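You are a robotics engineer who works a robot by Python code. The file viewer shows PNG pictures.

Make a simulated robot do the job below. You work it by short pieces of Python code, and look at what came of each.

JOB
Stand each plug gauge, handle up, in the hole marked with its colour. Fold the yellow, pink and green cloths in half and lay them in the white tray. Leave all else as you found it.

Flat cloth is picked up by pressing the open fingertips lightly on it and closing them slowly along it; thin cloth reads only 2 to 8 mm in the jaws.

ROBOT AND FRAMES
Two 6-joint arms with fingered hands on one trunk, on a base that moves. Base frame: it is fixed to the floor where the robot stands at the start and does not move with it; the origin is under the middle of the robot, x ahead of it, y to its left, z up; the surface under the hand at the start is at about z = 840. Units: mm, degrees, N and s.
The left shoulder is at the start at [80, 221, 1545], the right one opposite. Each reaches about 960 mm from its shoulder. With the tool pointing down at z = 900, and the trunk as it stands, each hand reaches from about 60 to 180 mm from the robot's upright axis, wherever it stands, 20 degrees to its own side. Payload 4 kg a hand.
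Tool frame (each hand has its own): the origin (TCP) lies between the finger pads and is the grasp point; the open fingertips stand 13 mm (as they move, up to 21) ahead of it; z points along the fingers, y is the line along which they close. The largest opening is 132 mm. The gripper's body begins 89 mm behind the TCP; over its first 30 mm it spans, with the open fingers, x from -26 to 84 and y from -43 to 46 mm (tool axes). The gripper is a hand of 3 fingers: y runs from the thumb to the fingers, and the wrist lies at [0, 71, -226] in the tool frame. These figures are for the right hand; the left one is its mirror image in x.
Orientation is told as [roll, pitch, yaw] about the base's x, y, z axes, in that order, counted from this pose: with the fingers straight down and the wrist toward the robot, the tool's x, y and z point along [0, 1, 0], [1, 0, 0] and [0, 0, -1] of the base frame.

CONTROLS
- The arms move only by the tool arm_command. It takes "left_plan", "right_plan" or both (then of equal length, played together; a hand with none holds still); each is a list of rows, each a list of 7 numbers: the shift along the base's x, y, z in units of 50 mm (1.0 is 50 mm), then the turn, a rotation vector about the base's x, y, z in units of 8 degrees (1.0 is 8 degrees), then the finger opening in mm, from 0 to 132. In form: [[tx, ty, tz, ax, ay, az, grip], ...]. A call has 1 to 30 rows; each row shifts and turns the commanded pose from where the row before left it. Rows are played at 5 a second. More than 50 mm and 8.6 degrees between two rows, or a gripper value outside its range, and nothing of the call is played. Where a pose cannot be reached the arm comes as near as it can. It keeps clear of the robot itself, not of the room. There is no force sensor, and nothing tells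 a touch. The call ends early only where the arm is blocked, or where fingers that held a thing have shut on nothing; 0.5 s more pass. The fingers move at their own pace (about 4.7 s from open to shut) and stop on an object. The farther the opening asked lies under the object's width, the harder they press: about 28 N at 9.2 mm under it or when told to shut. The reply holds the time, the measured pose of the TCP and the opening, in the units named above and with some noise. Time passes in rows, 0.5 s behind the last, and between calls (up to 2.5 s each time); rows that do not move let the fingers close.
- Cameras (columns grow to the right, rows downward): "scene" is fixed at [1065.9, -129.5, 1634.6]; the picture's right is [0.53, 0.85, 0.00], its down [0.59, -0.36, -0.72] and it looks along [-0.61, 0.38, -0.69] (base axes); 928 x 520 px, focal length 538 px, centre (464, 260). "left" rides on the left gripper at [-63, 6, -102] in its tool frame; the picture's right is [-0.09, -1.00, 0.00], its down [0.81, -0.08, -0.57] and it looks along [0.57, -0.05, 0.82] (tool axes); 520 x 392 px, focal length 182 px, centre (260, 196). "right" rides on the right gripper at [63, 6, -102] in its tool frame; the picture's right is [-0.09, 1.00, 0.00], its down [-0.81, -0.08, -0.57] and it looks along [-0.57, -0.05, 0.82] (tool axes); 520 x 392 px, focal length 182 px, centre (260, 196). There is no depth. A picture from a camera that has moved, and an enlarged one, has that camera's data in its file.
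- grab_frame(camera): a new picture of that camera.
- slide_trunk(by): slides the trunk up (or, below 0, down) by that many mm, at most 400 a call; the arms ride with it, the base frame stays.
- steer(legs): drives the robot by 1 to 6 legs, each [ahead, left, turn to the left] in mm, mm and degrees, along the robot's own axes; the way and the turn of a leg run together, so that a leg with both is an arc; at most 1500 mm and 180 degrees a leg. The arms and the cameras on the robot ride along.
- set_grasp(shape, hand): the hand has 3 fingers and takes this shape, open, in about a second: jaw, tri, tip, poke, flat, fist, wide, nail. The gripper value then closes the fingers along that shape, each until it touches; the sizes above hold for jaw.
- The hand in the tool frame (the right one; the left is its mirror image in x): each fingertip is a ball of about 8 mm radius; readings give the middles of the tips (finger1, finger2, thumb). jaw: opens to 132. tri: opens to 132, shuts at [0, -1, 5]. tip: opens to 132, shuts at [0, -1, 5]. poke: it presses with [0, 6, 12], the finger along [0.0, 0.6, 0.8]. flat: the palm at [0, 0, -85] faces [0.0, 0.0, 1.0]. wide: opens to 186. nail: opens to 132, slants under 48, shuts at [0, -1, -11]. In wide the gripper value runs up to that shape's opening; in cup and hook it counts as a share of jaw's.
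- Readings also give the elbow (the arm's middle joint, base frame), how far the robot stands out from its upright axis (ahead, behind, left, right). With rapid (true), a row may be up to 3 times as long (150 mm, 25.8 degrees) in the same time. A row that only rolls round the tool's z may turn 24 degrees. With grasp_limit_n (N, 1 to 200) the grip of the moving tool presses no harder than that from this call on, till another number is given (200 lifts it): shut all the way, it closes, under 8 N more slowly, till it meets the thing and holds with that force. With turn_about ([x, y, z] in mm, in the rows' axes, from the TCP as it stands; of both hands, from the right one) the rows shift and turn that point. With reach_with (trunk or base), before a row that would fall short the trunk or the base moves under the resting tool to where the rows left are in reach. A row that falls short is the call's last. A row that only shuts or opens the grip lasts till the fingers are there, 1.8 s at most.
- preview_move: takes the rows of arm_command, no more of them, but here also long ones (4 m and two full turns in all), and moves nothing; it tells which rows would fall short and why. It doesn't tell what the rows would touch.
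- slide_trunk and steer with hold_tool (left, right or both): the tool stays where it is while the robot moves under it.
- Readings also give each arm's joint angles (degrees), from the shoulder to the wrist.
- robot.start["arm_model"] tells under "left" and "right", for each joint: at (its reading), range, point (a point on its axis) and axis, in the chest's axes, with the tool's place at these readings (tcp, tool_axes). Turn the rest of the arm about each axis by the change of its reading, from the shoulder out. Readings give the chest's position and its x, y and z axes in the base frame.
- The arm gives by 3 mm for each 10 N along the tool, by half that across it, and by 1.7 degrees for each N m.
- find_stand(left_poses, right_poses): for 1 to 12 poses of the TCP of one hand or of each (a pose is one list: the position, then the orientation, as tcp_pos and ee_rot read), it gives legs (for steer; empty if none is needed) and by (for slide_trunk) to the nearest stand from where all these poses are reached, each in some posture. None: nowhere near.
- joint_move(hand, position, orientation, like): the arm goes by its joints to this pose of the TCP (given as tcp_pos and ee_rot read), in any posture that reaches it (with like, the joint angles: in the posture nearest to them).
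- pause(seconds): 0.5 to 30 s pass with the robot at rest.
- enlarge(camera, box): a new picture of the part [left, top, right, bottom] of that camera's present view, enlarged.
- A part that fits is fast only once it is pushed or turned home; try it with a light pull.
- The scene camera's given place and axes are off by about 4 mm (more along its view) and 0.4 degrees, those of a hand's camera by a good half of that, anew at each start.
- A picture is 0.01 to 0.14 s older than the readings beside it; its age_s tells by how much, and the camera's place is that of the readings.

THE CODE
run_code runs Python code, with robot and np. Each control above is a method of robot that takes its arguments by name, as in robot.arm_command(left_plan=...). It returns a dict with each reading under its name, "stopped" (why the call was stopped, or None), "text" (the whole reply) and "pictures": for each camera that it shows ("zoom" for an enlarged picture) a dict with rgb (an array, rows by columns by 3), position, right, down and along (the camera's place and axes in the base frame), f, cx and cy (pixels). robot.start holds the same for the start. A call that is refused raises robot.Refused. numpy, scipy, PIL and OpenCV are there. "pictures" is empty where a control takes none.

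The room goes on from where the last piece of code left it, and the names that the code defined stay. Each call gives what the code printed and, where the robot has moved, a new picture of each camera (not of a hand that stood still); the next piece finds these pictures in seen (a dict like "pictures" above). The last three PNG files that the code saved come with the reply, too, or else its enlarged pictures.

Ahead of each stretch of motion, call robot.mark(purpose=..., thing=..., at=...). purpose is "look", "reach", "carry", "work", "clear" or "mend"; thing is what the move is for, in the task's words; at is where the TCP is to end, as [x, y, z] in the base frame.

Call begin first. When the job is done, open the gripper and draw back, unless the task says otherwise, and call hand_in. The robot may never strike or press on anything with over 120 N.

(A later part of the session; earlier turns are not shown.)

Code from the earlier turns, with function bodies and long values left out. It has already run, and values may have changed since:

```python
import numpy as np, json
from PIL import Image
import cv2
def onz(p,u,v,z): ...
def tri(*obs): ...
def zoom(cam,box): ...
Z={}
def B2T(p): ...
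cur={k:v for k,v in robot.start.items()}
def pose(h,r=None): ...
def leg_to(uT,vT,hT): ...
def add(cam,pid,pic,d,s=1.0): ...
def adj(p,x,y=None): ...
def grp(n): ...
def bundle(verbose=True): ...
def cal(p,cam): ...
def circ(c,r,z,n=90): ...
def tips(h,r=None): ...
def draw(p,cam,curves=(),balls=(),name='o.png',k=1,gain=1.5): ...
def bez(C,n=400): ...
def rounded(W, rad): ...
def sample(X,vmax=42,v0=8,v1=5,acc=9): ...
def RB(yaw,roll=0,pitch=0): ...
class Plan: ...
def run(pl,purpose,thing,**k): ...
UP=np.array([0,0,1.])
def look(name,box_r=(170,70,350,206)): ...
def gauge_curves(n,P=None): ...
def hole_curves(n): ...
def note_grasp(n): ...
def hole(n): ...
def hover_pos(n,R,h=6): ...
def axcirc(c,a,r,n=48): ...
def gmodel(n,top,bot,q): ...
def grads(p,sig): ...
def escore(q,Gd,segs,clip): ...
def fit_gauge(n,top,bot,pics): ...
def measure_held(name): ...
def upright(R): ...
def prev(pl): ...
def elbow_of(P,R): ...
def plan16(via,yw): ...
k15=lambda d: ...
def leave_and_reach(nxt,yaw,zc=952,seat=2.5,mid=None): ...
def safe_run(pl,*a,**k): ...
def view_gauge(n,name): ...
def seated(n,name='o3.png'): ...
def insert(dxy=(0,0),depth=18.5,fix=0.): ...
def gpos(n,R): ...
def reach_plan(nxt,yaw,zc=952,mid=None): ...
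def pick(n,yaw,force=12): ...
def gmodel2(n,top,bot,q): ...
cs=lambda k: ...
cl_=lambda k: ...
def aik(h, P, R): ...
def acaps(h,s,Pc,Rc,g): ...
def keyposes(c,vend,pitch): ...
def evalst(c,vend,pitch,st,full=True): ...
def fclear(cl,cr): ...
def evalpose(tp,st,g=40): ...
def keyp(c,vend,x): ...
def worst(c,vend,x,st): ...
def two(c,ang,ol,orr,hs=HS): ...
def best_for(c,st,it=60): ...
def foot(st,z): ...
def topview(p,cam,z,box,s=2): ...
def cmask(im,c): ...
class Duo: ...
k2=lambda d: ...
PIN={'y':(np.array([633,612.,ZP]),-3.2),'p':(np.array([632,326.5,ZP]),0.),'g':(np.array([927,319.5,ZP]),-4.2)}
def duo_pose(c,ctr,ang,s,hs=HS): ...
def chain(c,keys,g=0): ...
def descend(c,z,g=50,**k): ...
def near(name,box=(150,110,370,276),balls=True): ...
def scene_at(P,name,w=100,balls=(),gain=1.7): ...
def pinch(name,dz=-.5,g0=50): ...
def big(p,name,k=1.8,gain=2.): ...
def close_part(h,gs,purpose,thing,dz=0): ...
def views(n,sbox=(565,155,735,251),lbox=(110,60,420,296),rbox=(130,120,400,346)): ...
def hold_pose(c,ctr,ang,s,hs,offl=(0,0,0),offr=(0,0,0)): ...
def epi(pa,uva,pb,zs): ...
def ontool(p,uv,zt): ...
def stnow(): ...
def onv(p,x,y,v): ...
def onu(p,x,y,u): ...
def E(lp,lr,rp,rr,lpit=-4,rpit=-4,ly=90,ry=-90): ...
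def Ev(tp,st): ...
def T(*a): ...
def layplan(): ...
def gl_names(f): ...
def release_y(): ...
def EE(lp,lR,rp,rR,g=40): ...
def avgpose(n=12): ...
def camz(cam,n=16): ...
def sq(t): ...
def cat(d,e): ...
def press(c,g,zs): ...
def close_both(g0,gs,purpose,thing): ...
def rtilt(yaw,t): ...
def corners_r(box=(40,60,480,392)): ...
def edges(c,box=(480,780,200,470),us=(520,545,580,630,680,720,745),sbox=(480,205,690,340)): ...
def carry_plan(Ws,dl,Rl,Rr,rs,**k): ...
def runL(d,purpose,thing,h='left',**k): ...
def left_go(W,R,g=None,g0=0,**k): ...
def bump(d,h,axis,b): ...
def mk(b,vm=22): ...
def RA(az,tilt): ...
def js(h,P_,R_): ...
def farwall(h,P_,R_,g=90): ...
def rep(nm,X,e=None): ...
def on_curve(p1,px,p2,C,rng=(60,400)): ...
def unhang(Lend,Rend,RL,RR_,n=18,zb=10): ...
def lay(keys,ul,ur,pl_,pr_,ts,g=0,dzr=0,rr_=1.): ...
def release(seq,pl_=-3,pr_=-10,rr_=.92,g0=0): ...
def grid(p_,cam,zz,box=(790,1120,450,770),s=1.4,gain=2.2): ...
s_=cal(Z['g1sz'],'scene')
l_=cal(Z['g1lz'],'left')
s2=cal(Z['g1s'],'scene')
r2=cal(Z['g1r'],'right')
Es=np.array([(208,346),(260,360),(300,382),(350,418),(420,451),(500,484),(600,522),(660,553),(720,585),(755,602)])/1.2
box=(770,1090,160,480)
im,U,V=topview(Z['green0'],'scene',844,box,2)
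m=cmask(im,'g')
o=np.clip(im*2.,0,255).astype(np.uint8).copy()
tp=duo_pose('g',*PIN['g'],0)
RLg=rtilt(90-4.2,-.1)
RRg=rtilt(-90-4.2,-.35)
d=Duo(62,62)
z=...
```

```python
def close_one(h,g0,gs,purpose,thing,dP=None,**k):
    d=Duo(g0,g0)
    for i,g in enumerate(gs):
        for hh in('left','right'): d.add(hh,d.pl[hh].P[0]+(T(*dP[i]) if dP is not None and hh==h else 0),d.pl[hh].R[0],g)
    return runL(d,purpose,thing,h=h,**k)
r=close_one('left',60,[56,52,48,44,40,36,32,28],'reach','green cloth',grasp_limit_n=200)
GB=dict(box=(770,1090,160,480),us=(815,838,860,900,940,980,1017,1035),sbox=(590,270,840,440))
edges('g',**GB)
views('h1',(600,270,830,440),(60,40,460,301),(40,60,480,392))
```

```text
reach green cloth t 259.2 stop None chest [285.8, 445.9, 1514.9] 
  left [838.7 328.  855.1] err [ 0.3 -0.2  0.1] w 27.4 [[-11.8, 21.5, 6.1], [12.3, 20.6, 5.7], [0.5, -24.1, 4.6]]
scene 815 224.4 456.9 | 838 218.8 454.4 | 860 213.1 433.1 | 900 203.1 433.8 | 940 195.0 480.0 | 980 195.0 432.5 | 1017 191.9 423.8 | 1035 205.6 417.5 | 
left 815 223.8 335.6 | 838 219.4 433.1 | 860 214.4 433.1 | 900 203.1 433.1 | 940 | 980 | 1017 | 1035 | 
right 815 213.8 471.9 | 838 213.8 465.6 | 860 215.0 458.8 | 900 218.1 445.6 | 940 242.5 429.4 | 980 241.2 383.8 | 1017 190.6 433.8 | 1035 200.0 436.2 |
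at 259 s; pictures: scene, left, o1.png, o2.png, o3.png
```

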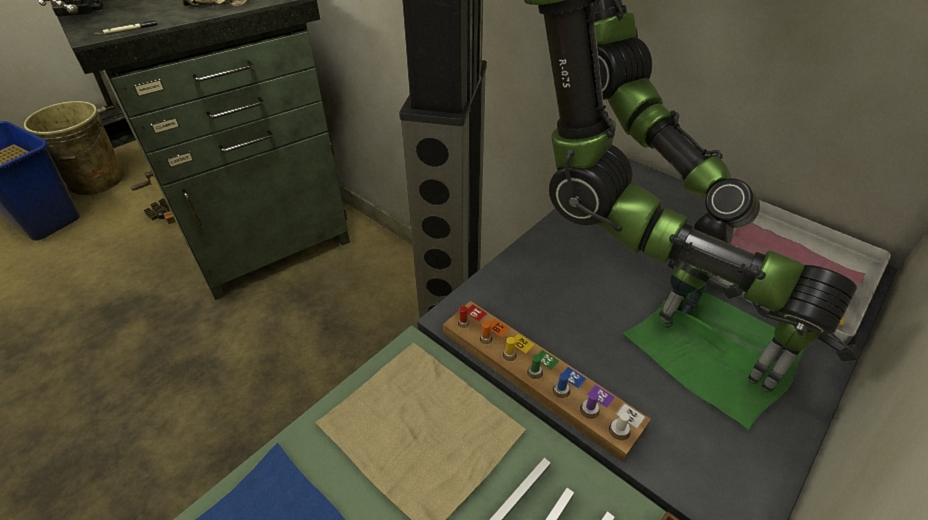

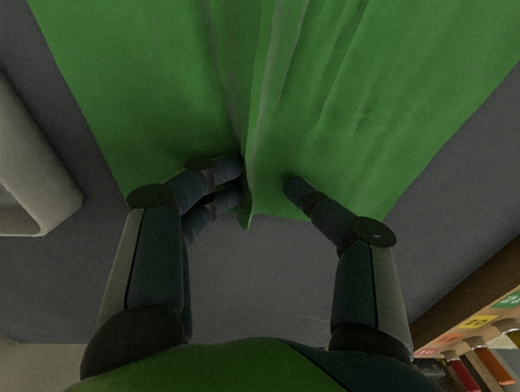

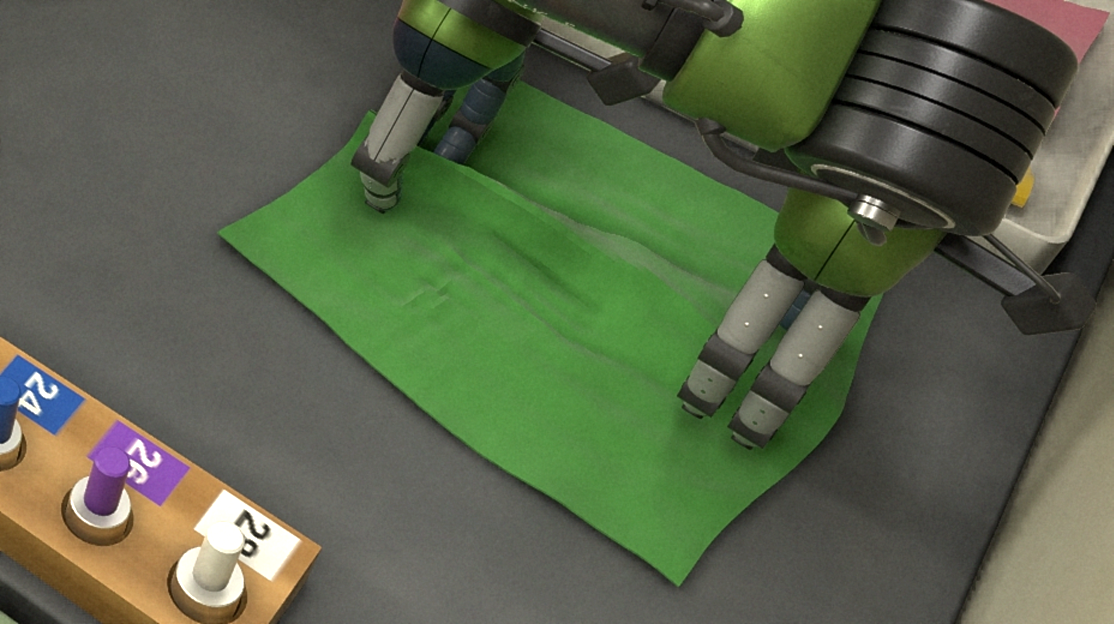

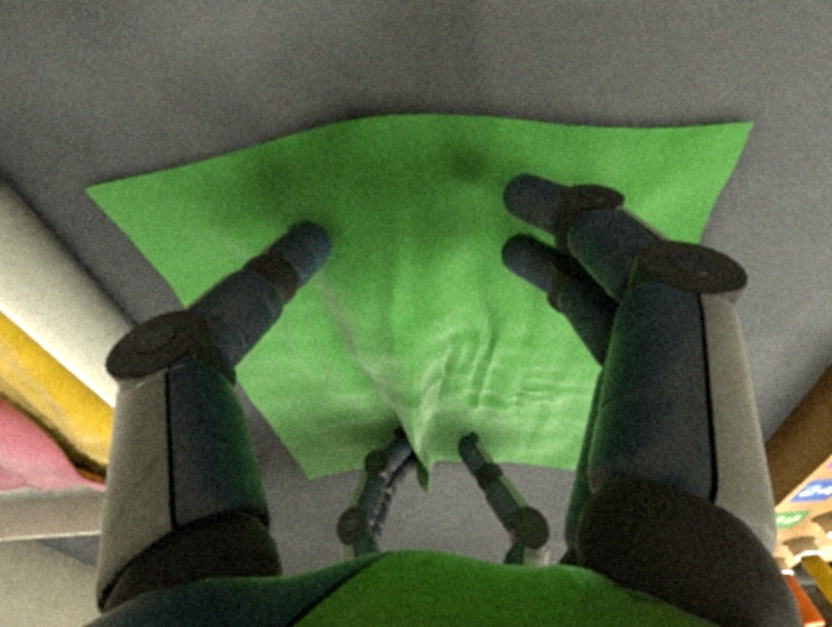

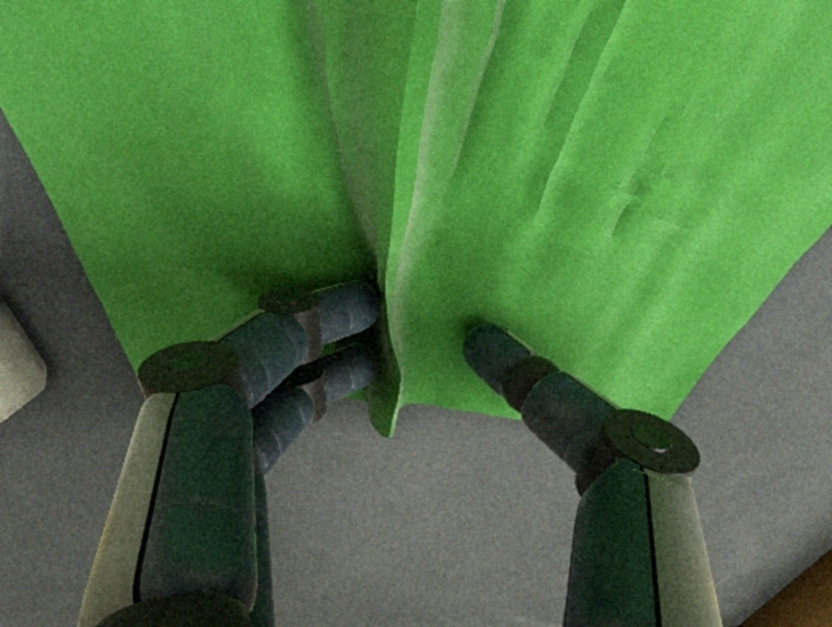

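```python
r=close_one('left',28,[24,20,16,12,9,6,3],'reach','green cloth')
edges('g',**GB)
z=zoom('left',[205,140,325,245]);big(z,'o1.png',k=1.6,gain=2.4);Z['h2lz']=z
z=zoom('scene',[640,285,730,336]);big(z,'o2.png',k=1.1,gain=2.2);Z['h2sz']=z
z=zoom('right',[200,230,330,328]);big(z,'o3.png',k=1.5,gain=2.2);Z['h2rz']=z
```

```text
reach green cloth t 261.7 stop None chest [286.0, 446.1, 1514.9] 
  left [838.8 328.3 855.1] err [0.2 0.3 0. ] w 9.2 [[-11.8, 6.3, 3.0], [11.6, 6.8, 3.1], [0.1, -6.0, -0.5]]
scene 815 242.5 459.4 | 838 234.4 453.8 | 860 224.4 421.2 | 900 209.4 423.1 | 940 200.6 480.0 | 980 195.6 479.4 | 1017 190.0 430.0 | 1035 252.5 418.1 | 
left 815 241.2 330.0 | 838 231.9 418.1 | 860 225.6 420.6 | 900 210.0 423.1 | 940 | 980 | 1017 | 1035 | 
right 815 215.0 472.5 | 838 215.6 465.0 | 860 215.0 422.5 | 900 218.1 423.8 | 940 242.5 425.0 | 980 241.9 385.6 | 1017 191.2 430.0 | 1035 251.9 433.1 |
at 262 s; pictures: scene, left, o1.png, o2.png, o3.png
```

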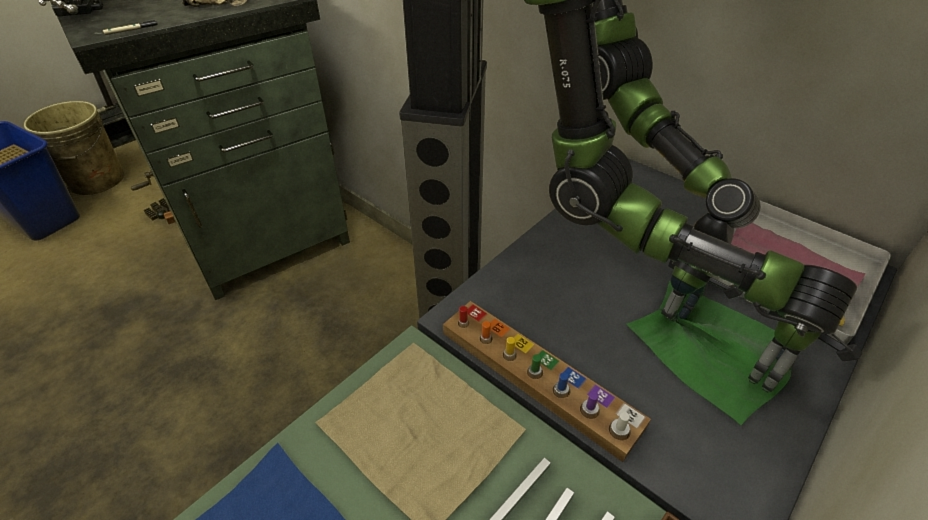

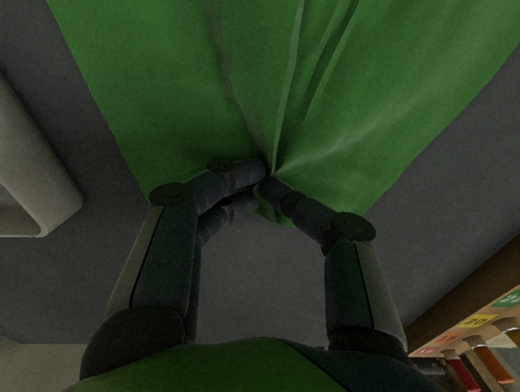

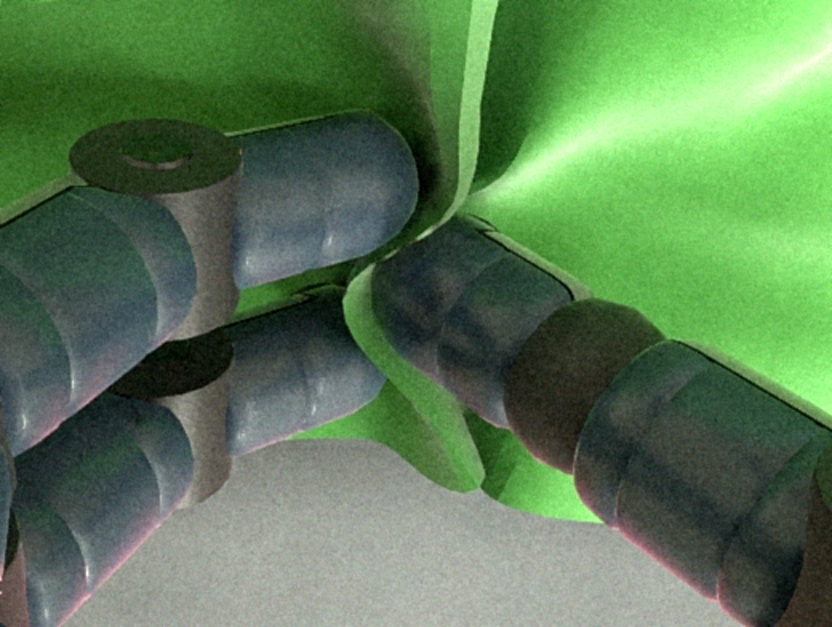

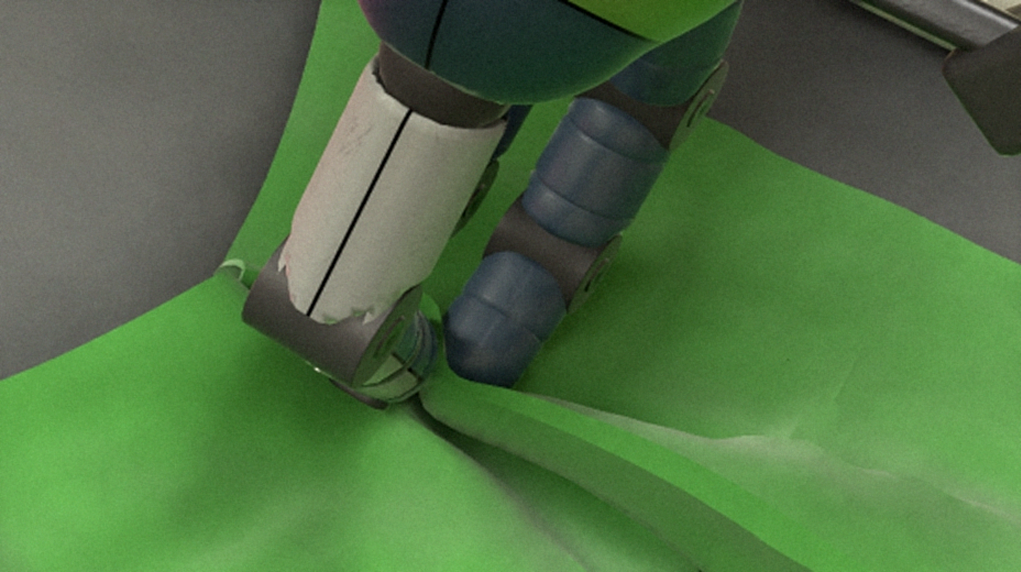

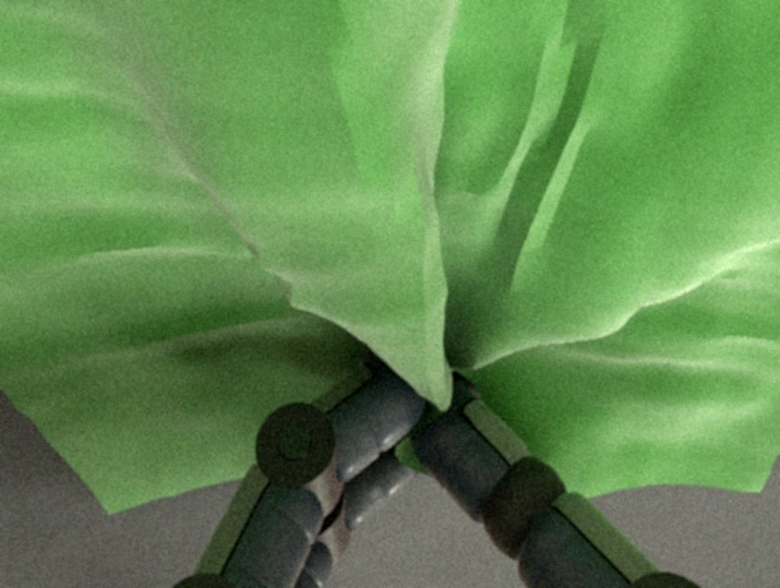

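```python
r=close_one('left',3,[0,0,0,0,0,0,0,0],'carry','green cloth',dP=[(0,0,0),(0,0,1),(0,0,3),(.3,0,7),(1,0,14),(2,0,23),(3,0,31),(4,0,36)],grasp_limit_n=5)
edges('g',**GB)
views('h3',(600,270,830,440),(160,90,370,248),(40,60,480,392))
```

```text
carry green cloth t 263.9 stop None chest [286.7, 446.2, 1514.9] 
  left [842.4 328.6 888.3] err [-0.5  0.3 -2.8] w 4.1 [[-11.7, 7.0, 3.9], [12.2, 6.7, 4.6], [0.5, -7.4, 1.9]]
scene 815 233.8 358.8 | 838 227.5 480.0 | 860 218.8 414.4 | 900 206.9 419.4 | 940 199.4 480.0 | 980 196.2 424.4 | 1017 190.0 428.8 | 1035 251.2 423.8 | 
left 815 233.8 348.8 | 838 226.9 411.2 | 860 220.0 415.0 | 900 207.5 420.0 | 940 201.2 298.1 | 980 | 1017 | 1035 | 
right 815 214.4 473.1 | 838 214.4 466.9 | 860 215.0 458.8 | 900 218.1 445.6 | 940 241.9 422.5 | 980 241.2 386.2 | 1017 190.6 431.2 | 1035 250.0 434.4 |
at 264 s; pictures: scene, left, o1.png, o2.png, o3.png
```

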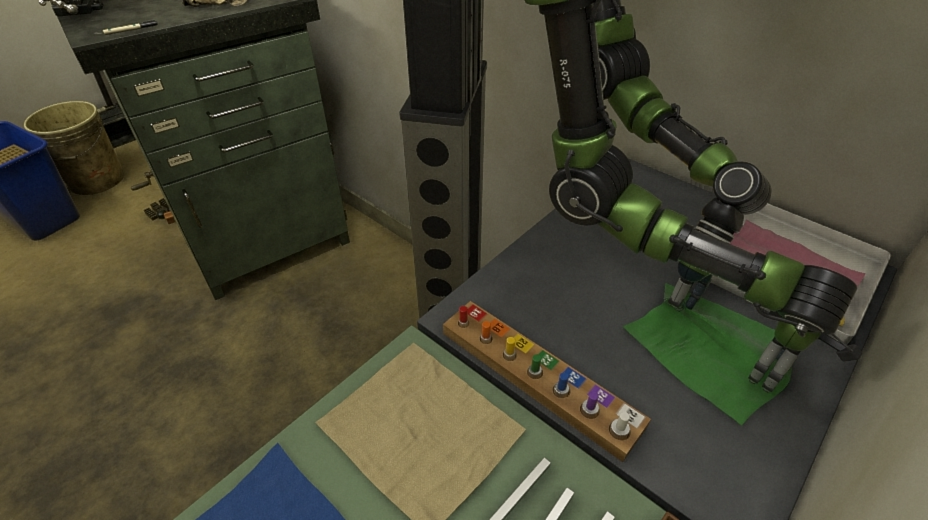

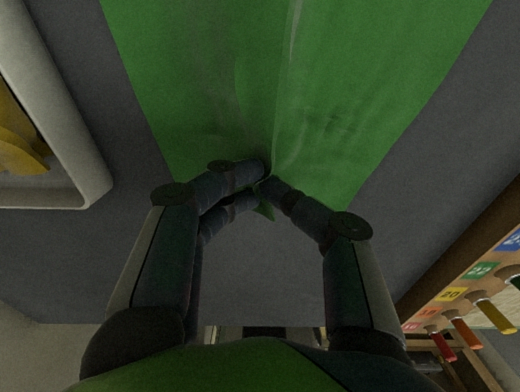

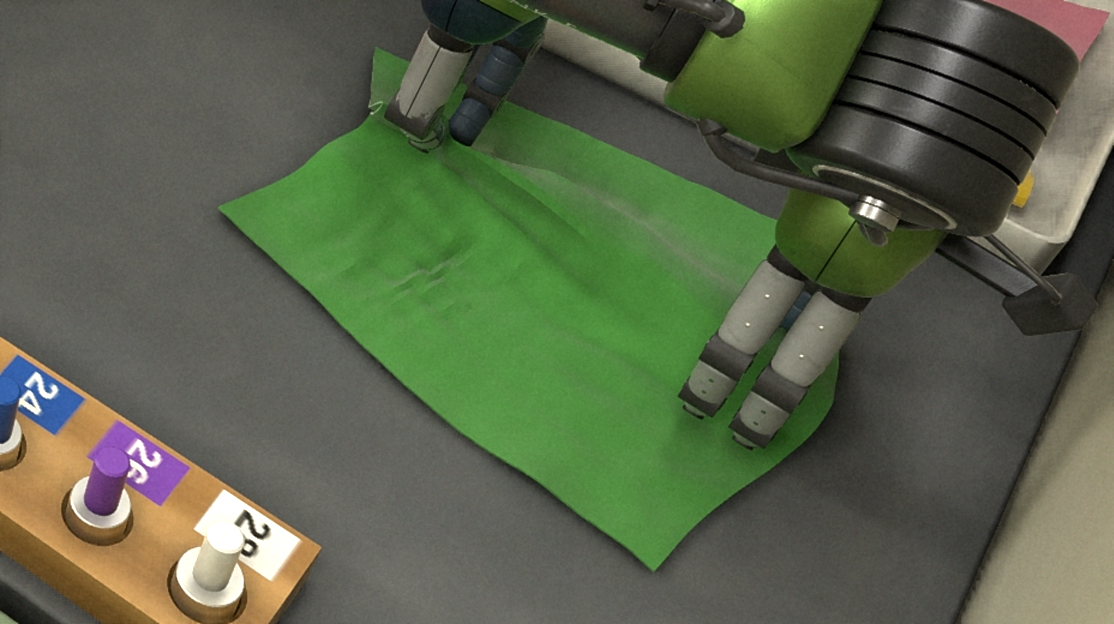

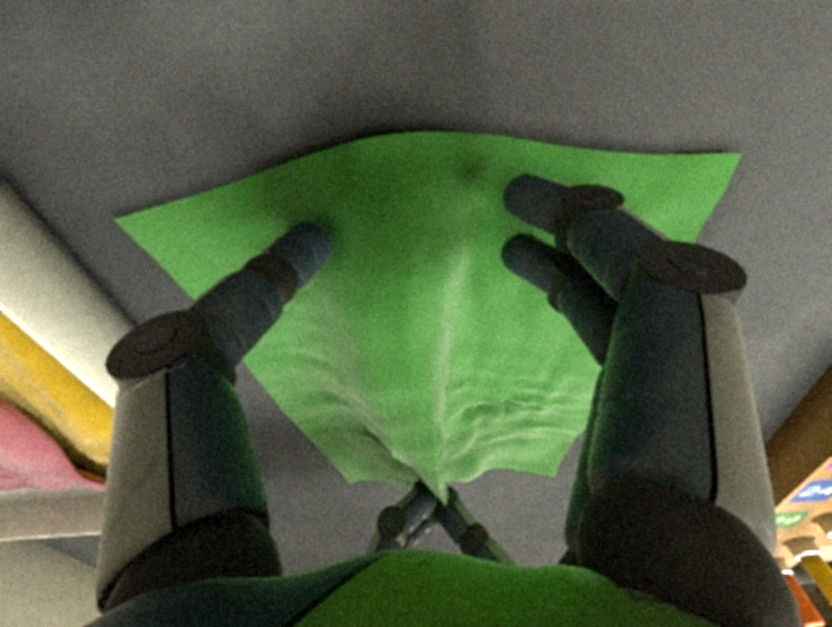

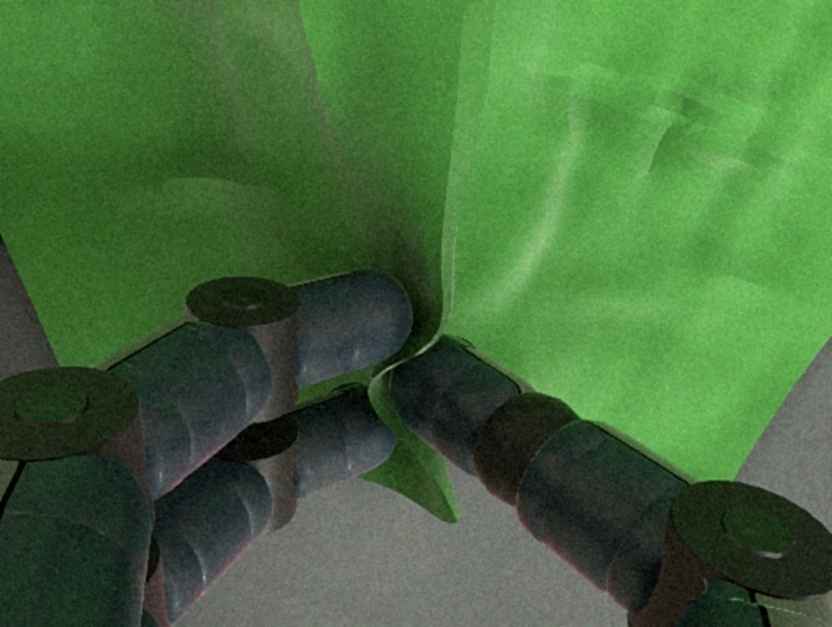

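```python
p=robot.grab_frame(camera='right')['pictures']['right'];q=cal(p,'right')
z=Z['h3r'];qz=cal(z,'right');c1,c2=B2T(onz(qz,114/1.6,218/1.6,844)),B2T(onz(qz,742/1.6,154/1.6,844));print(c1.round(1),c2.round(1),B2T(onz(qz,420/1.6,131/1.6,844)).round(1));vm=(c1[1]+c2[1])/2
d=Duo(0,60)
for z_,g in [(864,56),(859,54),(856,54),(854,54),(852.9,54),(852.9,50),(852.9,46),(852.9,42),(852.9,38),(852.9,34),(852.9,30),(852.9,26)]:
    d.add('left',d.pl['left'].P[0],d.pl['left'].R[0],0);d.add('right',T(1017,vm,z_),RRg,g)
r=runL(d,'reach','green cloth',h='right',grasp_limit_n=10)
edges('g',**GB);print(cur['left_gripper_width'],cur['left_fingertips'])
views('h4',(600,270,830,440),(160,90,370,248),(40,60,480,392))
```

```text
[1036.4  435.   844. ] [1022.2  190.   844. ] [1050.   306.3  844. ]
reach green cloth t 267.5 stop None chest [286.4, 446.2, 1514.9] 
  right [1016.7  312.3  853.6] err [-0.3 -0.2  0.7] w 20.0 [[12.2, 14.8, 3.8], [-12.4, 15.9, 3.7], [0.0, -15.8, 1.7]]
scene 815 230.6 476.2 | 838 226.2 476.2 | 860 221.2 414.4 | 900 212.5 417.5 | 940 206.9 472.5 | 980 207.5 479.4 | 1017 207.5 415.0 | 1035 220.6 416.2 | 
left 815 230.0 348.1 | 838 226.2 411.2 | 860 221.2 415.0 | 900 212.5 417.5 | 940 209.4 303.1 | 980 | 1017 | 1035 | 
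right 815 236.2 448.8 | 838 238.1 440.0 | 860 240.0 430.6 | 900 246.2 415.6 | 940 251.9 401.9 | 980 208.8 356.9 | 1017 207.5 423.1 | 1035 211.9 425.6 | 
4.1 [[-11.7, 7.0, 3.9], [12.2, 6.7, 4.6], [0.5, -7.4, 1.9]]
at 268 s; pictures: scene, right, o1.png, o2.png, o3.png
```

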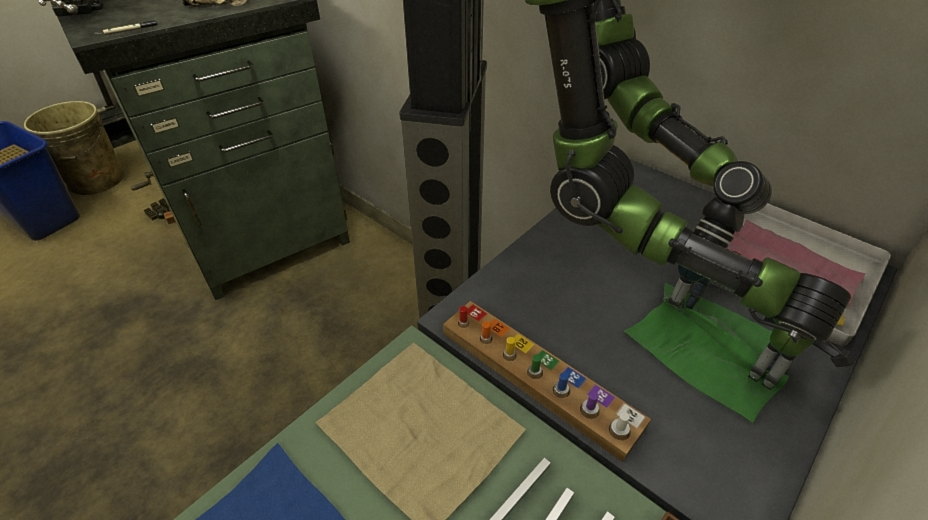

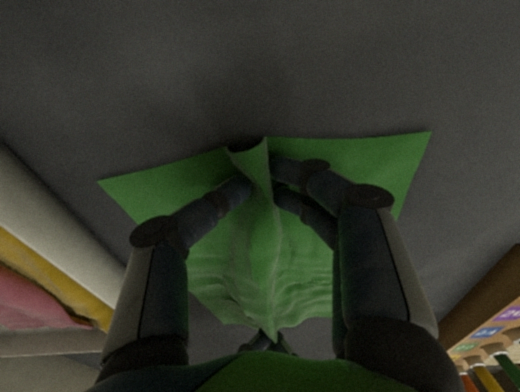

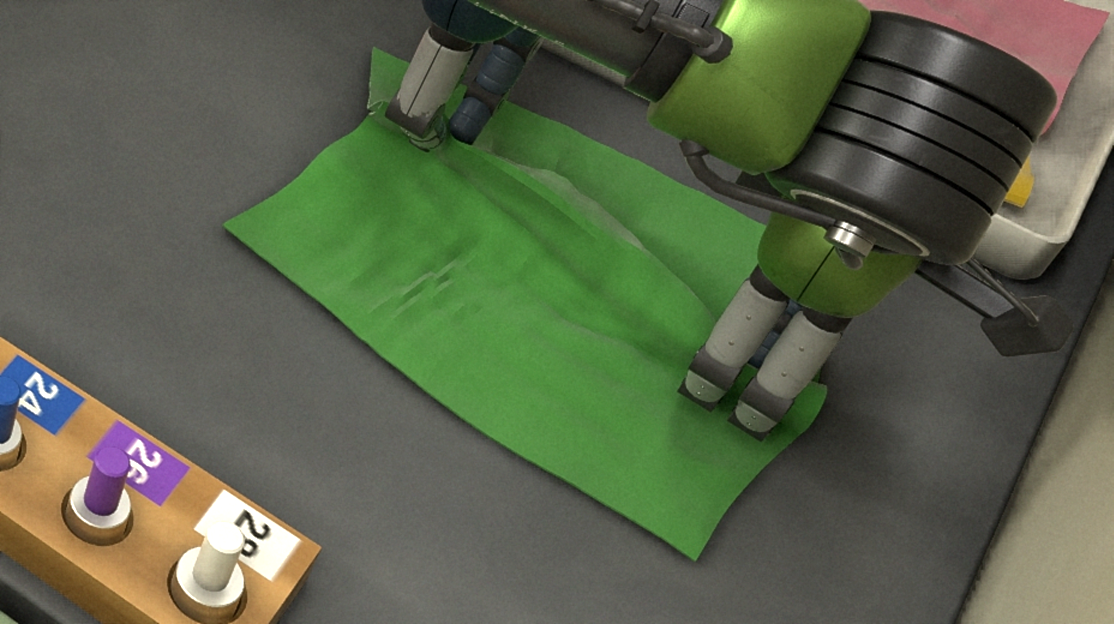

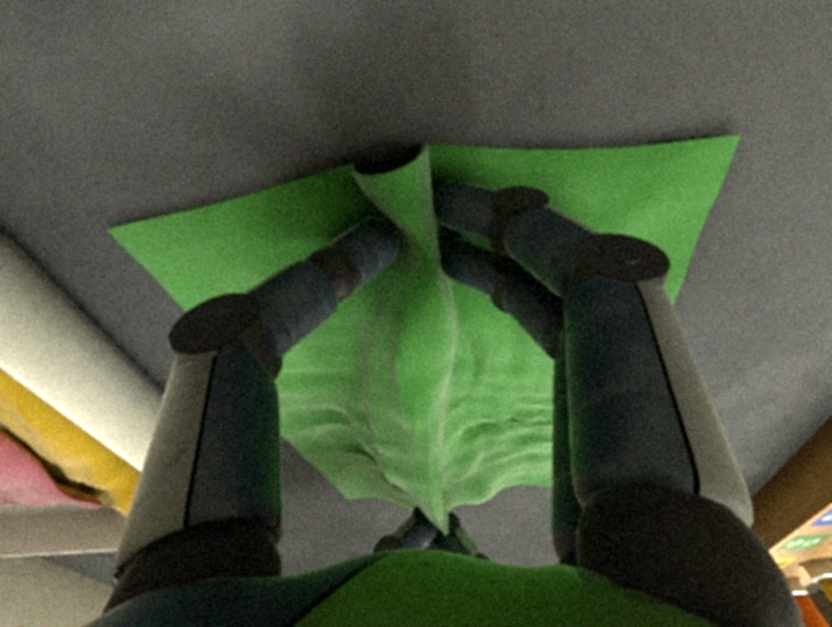

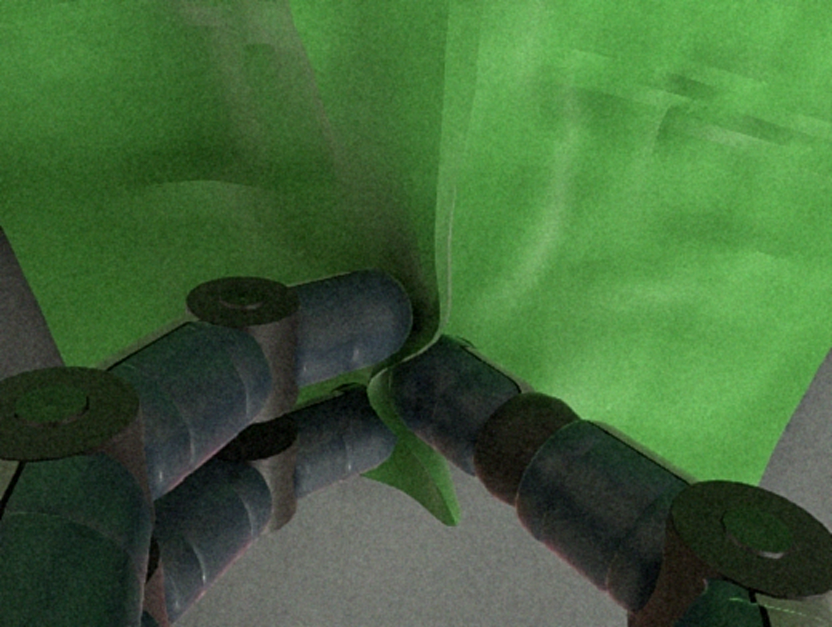

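```python
r=close_one('right',26,[22,18,14,10,6,3],'reach','green cloth')
edges('g',**GB)
z=zoom('right',[195,115,325,213]);big(z,'o1.png',k=1.6,gain=2.4);Z['h5rz']=z
```

```text
reach green cloth t 270.2 stop None chest [286.4, 446.0, 1514.9] 
  right [1016.6  312.6  853.4] err [-0.1  0.3 -0.2] w 7.4 [[12.0, 9.1, 4.1], [-12.0, 8.6, 4.8], [1.0, -7.1, 2.0]]
scene 815 230.0 476.2 | 838 226.2 476.2 | 860 222.5 413.1 | 900 213.8 413.8 | 940 209.4 468.1 | 980 211.2 466.2 | 1017 211.9 430.6 | 1035 211.2 415.0 | 
left 815 228.8 348.1 | 838 225.6 410.0 | 860 221.9 413.1 | 900 214.4 414.4 | 940 211.9 309.4 | 980 | 1017 | 1035 | 
right 815 241.2 444.4 | 838 243.1 434.4 | 860 246.9 424.4 | 900 252.5 407.5 | 940 257.5 394.4 | 980 211.9 347.5 | 1017 212.5 414.4 | 1035 212.5 416.9 |
at 270 s; pictures: scene, right, o1.png
```

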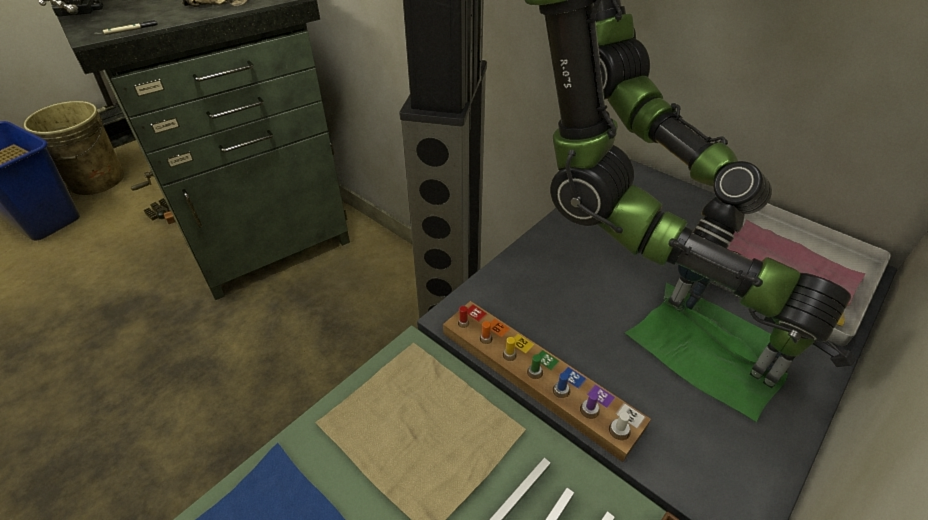

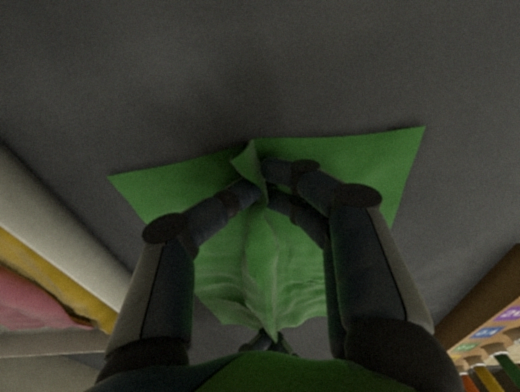

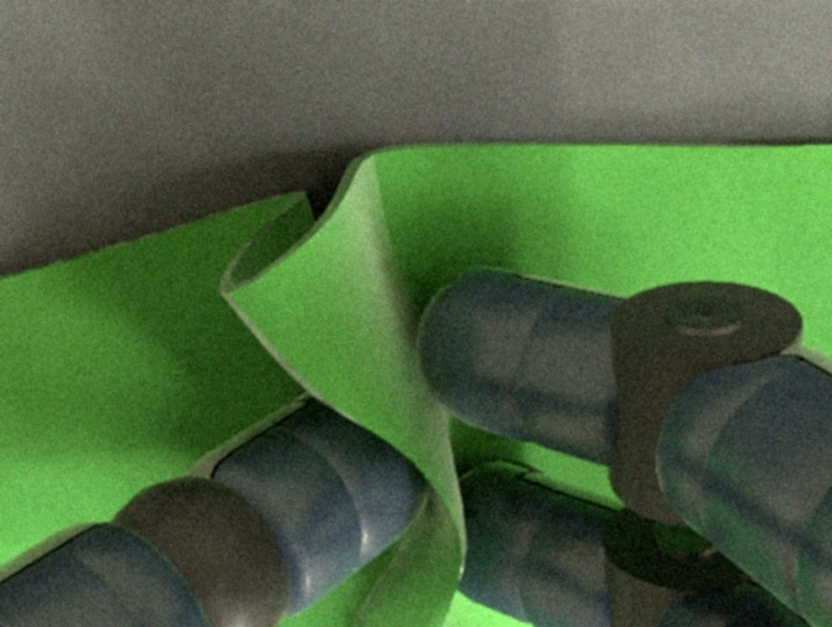

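```python
d=Duo(0,0)
for dz in (0,.7,2.5):
    d.add('left',d.pl['left'].P[0],d.pl['left'].R[0],0);d.add('right',d.pl['right'].P[0]+UP*dz,d.pl['right'].R[0],0)
d.go({'left':[T(841,329,950),T(846,345,1003)],'right':[T(1017.5,314,935),T(1023,334,996)]},{'left':RB(90-3,6,-1),'right':RB(-90-3,5,-2)},rad=30,rs=(.5,1),vmax=18,v0=4,v1=5,acc=4)
print(d.check(),[round(float(np.linalg.norm(a-b)),1) for a,b in zip(d.pl['left'].P,d.pl['right'].P)])
r=d.run('carry','green cloth',grasp_limit_n=5)
views('h6',(620,220,900,400),(160,90,370,248),(100,60,420,392))
```

```text
{'n': 15, 'steps': [array([13.4,  1.4]), array([16.5,  1.4])], 'arms': (26, 15)} [178.5, 178.5, 178.3, 178.0, 178.0, 177.9, 177.9, 177.9, 177.8, 177.7, 177.7, 177.6, 177.5, 177.5, 177.5, 177.5]
carry green cloth t 274.4 stop None chest [286.7, 446.2, 1514.9]
  left T [ 845.8  345.2 1002.9] err [-0.2  0.2 -0.1] [-0.  -0.4  0.2] w 4.1 [[-11.7, 7.0, 3.9], [12.2, 6.7, 4.6], [0.5, -7.4, 1.9]]
  right T [1023.   334.6  995.3] err [ 0.   0.6 -0.7] [ 0.2 -0.2 -0.2] w 4.4 [[11.6, 8.2, 4.6], [-12.3, 7.6, 4.1], [0.2, -7.7, 3.1]]
at 275 s; pictures: scene, right, left, o1.png, o2.png, o3.png
```

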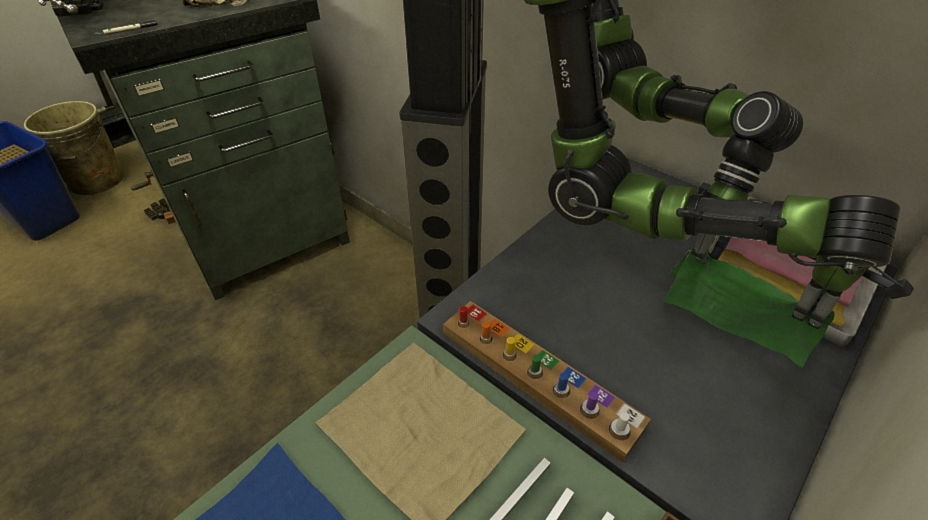

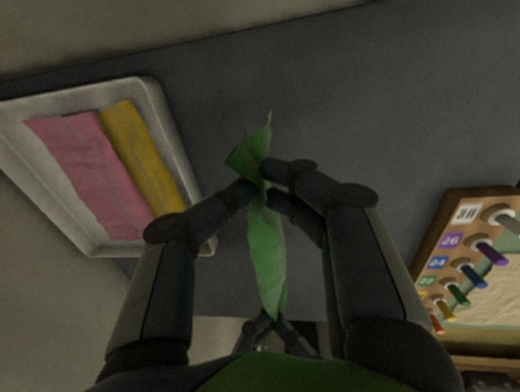

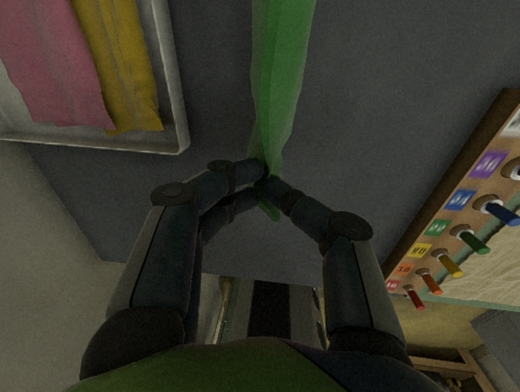

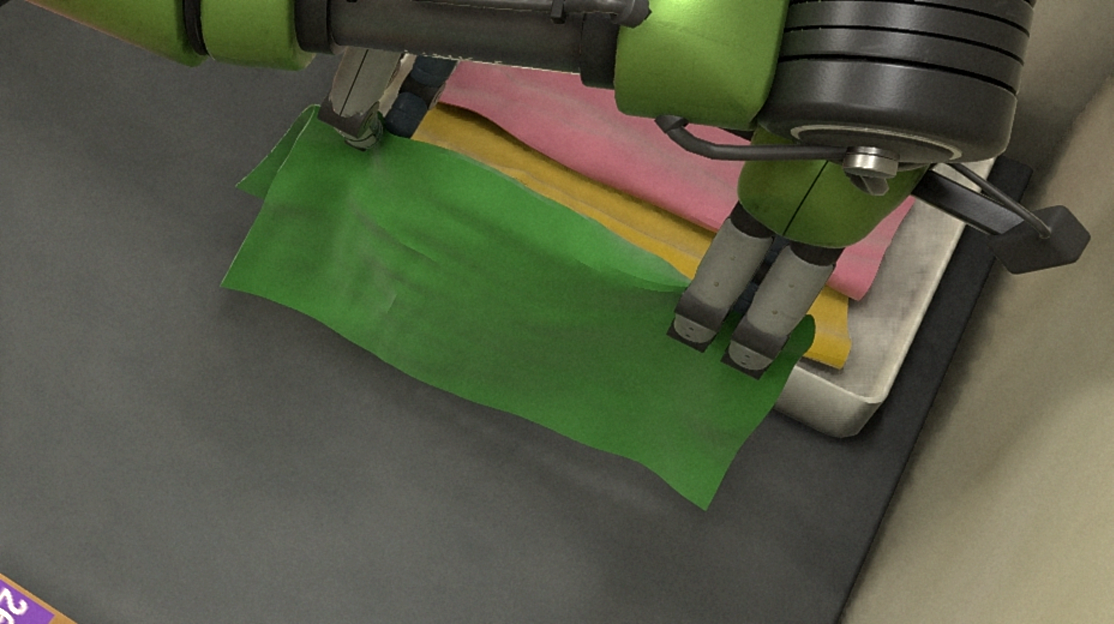

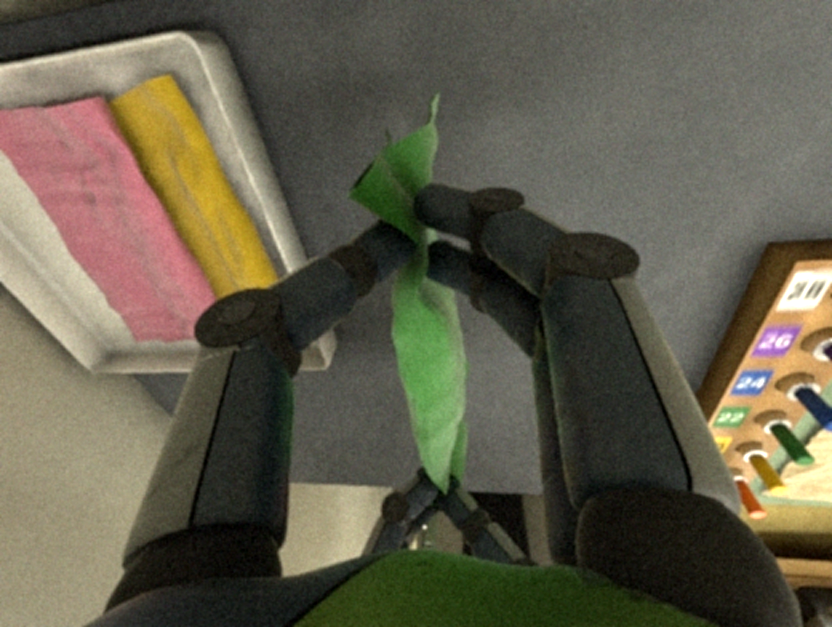

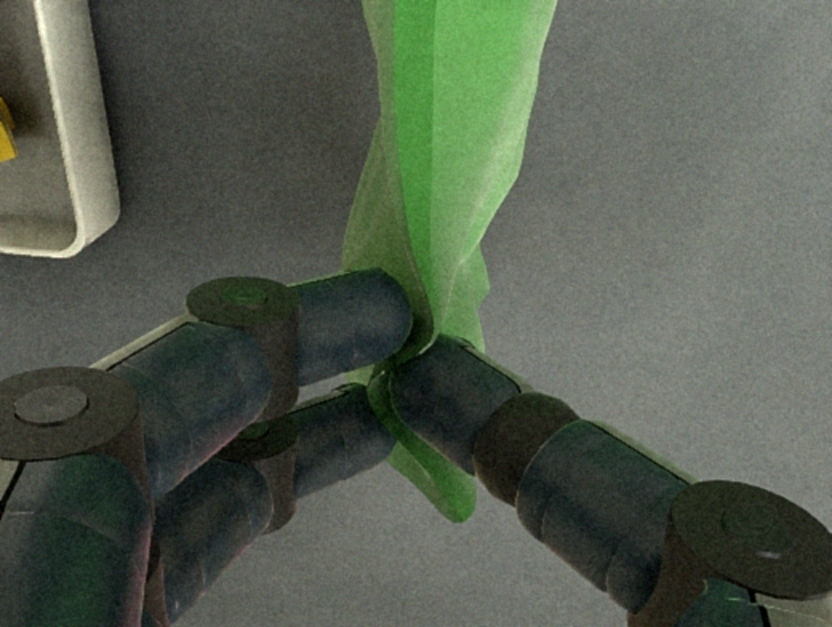

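```python
s_=cal(Z['h6s'],'scene');r_=cal(Z['h6r'],'right');l_=cal(Z['h6l'],'left');PL=B2T(pose('left')[0]);PRr=B2T(pose('right')[0])
X,e=tri((s_,707/1.2,510/1.2),(r_,436/1.6,95/1.6));print('far -v corner',B2T(X).round(1),e,np.linalg.norm(B2T(X)-PRr).round())
X,e=tri((s_,318/1.2,106/1.2),(l_,460/1.6,520/1.6));cr=B2T(X);print('near crest',cr.round(1),e)
for nm,px in [('-v corner',(221,286)),('+v corner',(235,186))]:
    print(nm,[(onv(s_,px[0]/1.2,px[1]/1.2,v).round(),np.linalg.norm(onv(s_,px[0]/1.2,px[1]/1.2,v)-cr).round()) for v in (325,340,355,370,385)])
for px in [(330,330),(420,378),(520,415),(630,460)]: print(px,onv(s_,px[0]/1.2,px[1]/1.2,340).round())
z=zoom('scene',[655,235,735,315]);big(z,'o1.png',k=1.3,gain=2.4);Z['h6sz']=z
z=zoom('right',[225,240,325,340]);big(z,'o2.png',k=1.6,gain=2.4);Z['h6rz']=z
z=zoom('right',[210,95,300,185]);big(z,'o3.png',k=1.6,gain=2.4);Z['h6rz2']=z
```

```text
far -v corner [1055.6  330.1  886.7] [array([-1.9, -1.7]), array([ 0.2, -1.5])] 113.0
near crest [ 822.8  333.2 1007.3] [array([-0.3, -0.9]), array([ 0.8, -1.7])]
-v corner [(array([812., 325., 872.]), np.float64(136.0)), (array([808., 340., 856.]), np.float64(152.0)), (array([805., 355., 841.]), np.float64(168.0)), (array([802., 370., 826.]), np.float64(186.0)), (array([798., 385., 811.]), np.float64(204.0))]
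+v corner [(array([801., 325., 942.]), np.float64(70.0)), (array([797., 340., 928.]), np.float64(83.0)), (array([794., 355., 914.]), np.float64(100.0)), (array([790., 370., 901.]), np.float64(117.0)), (array([786., 385., 887.]), np.float64(136.0))]
(330, 330) [869. 340. 866.]
(420, 378) [919. 340. 865.]
(520, 415) [968. 340. 875.]
(630, 460) [1019.  340.  883.]
at 275 s; pictures: o1.png, o2.png, o3.png
```

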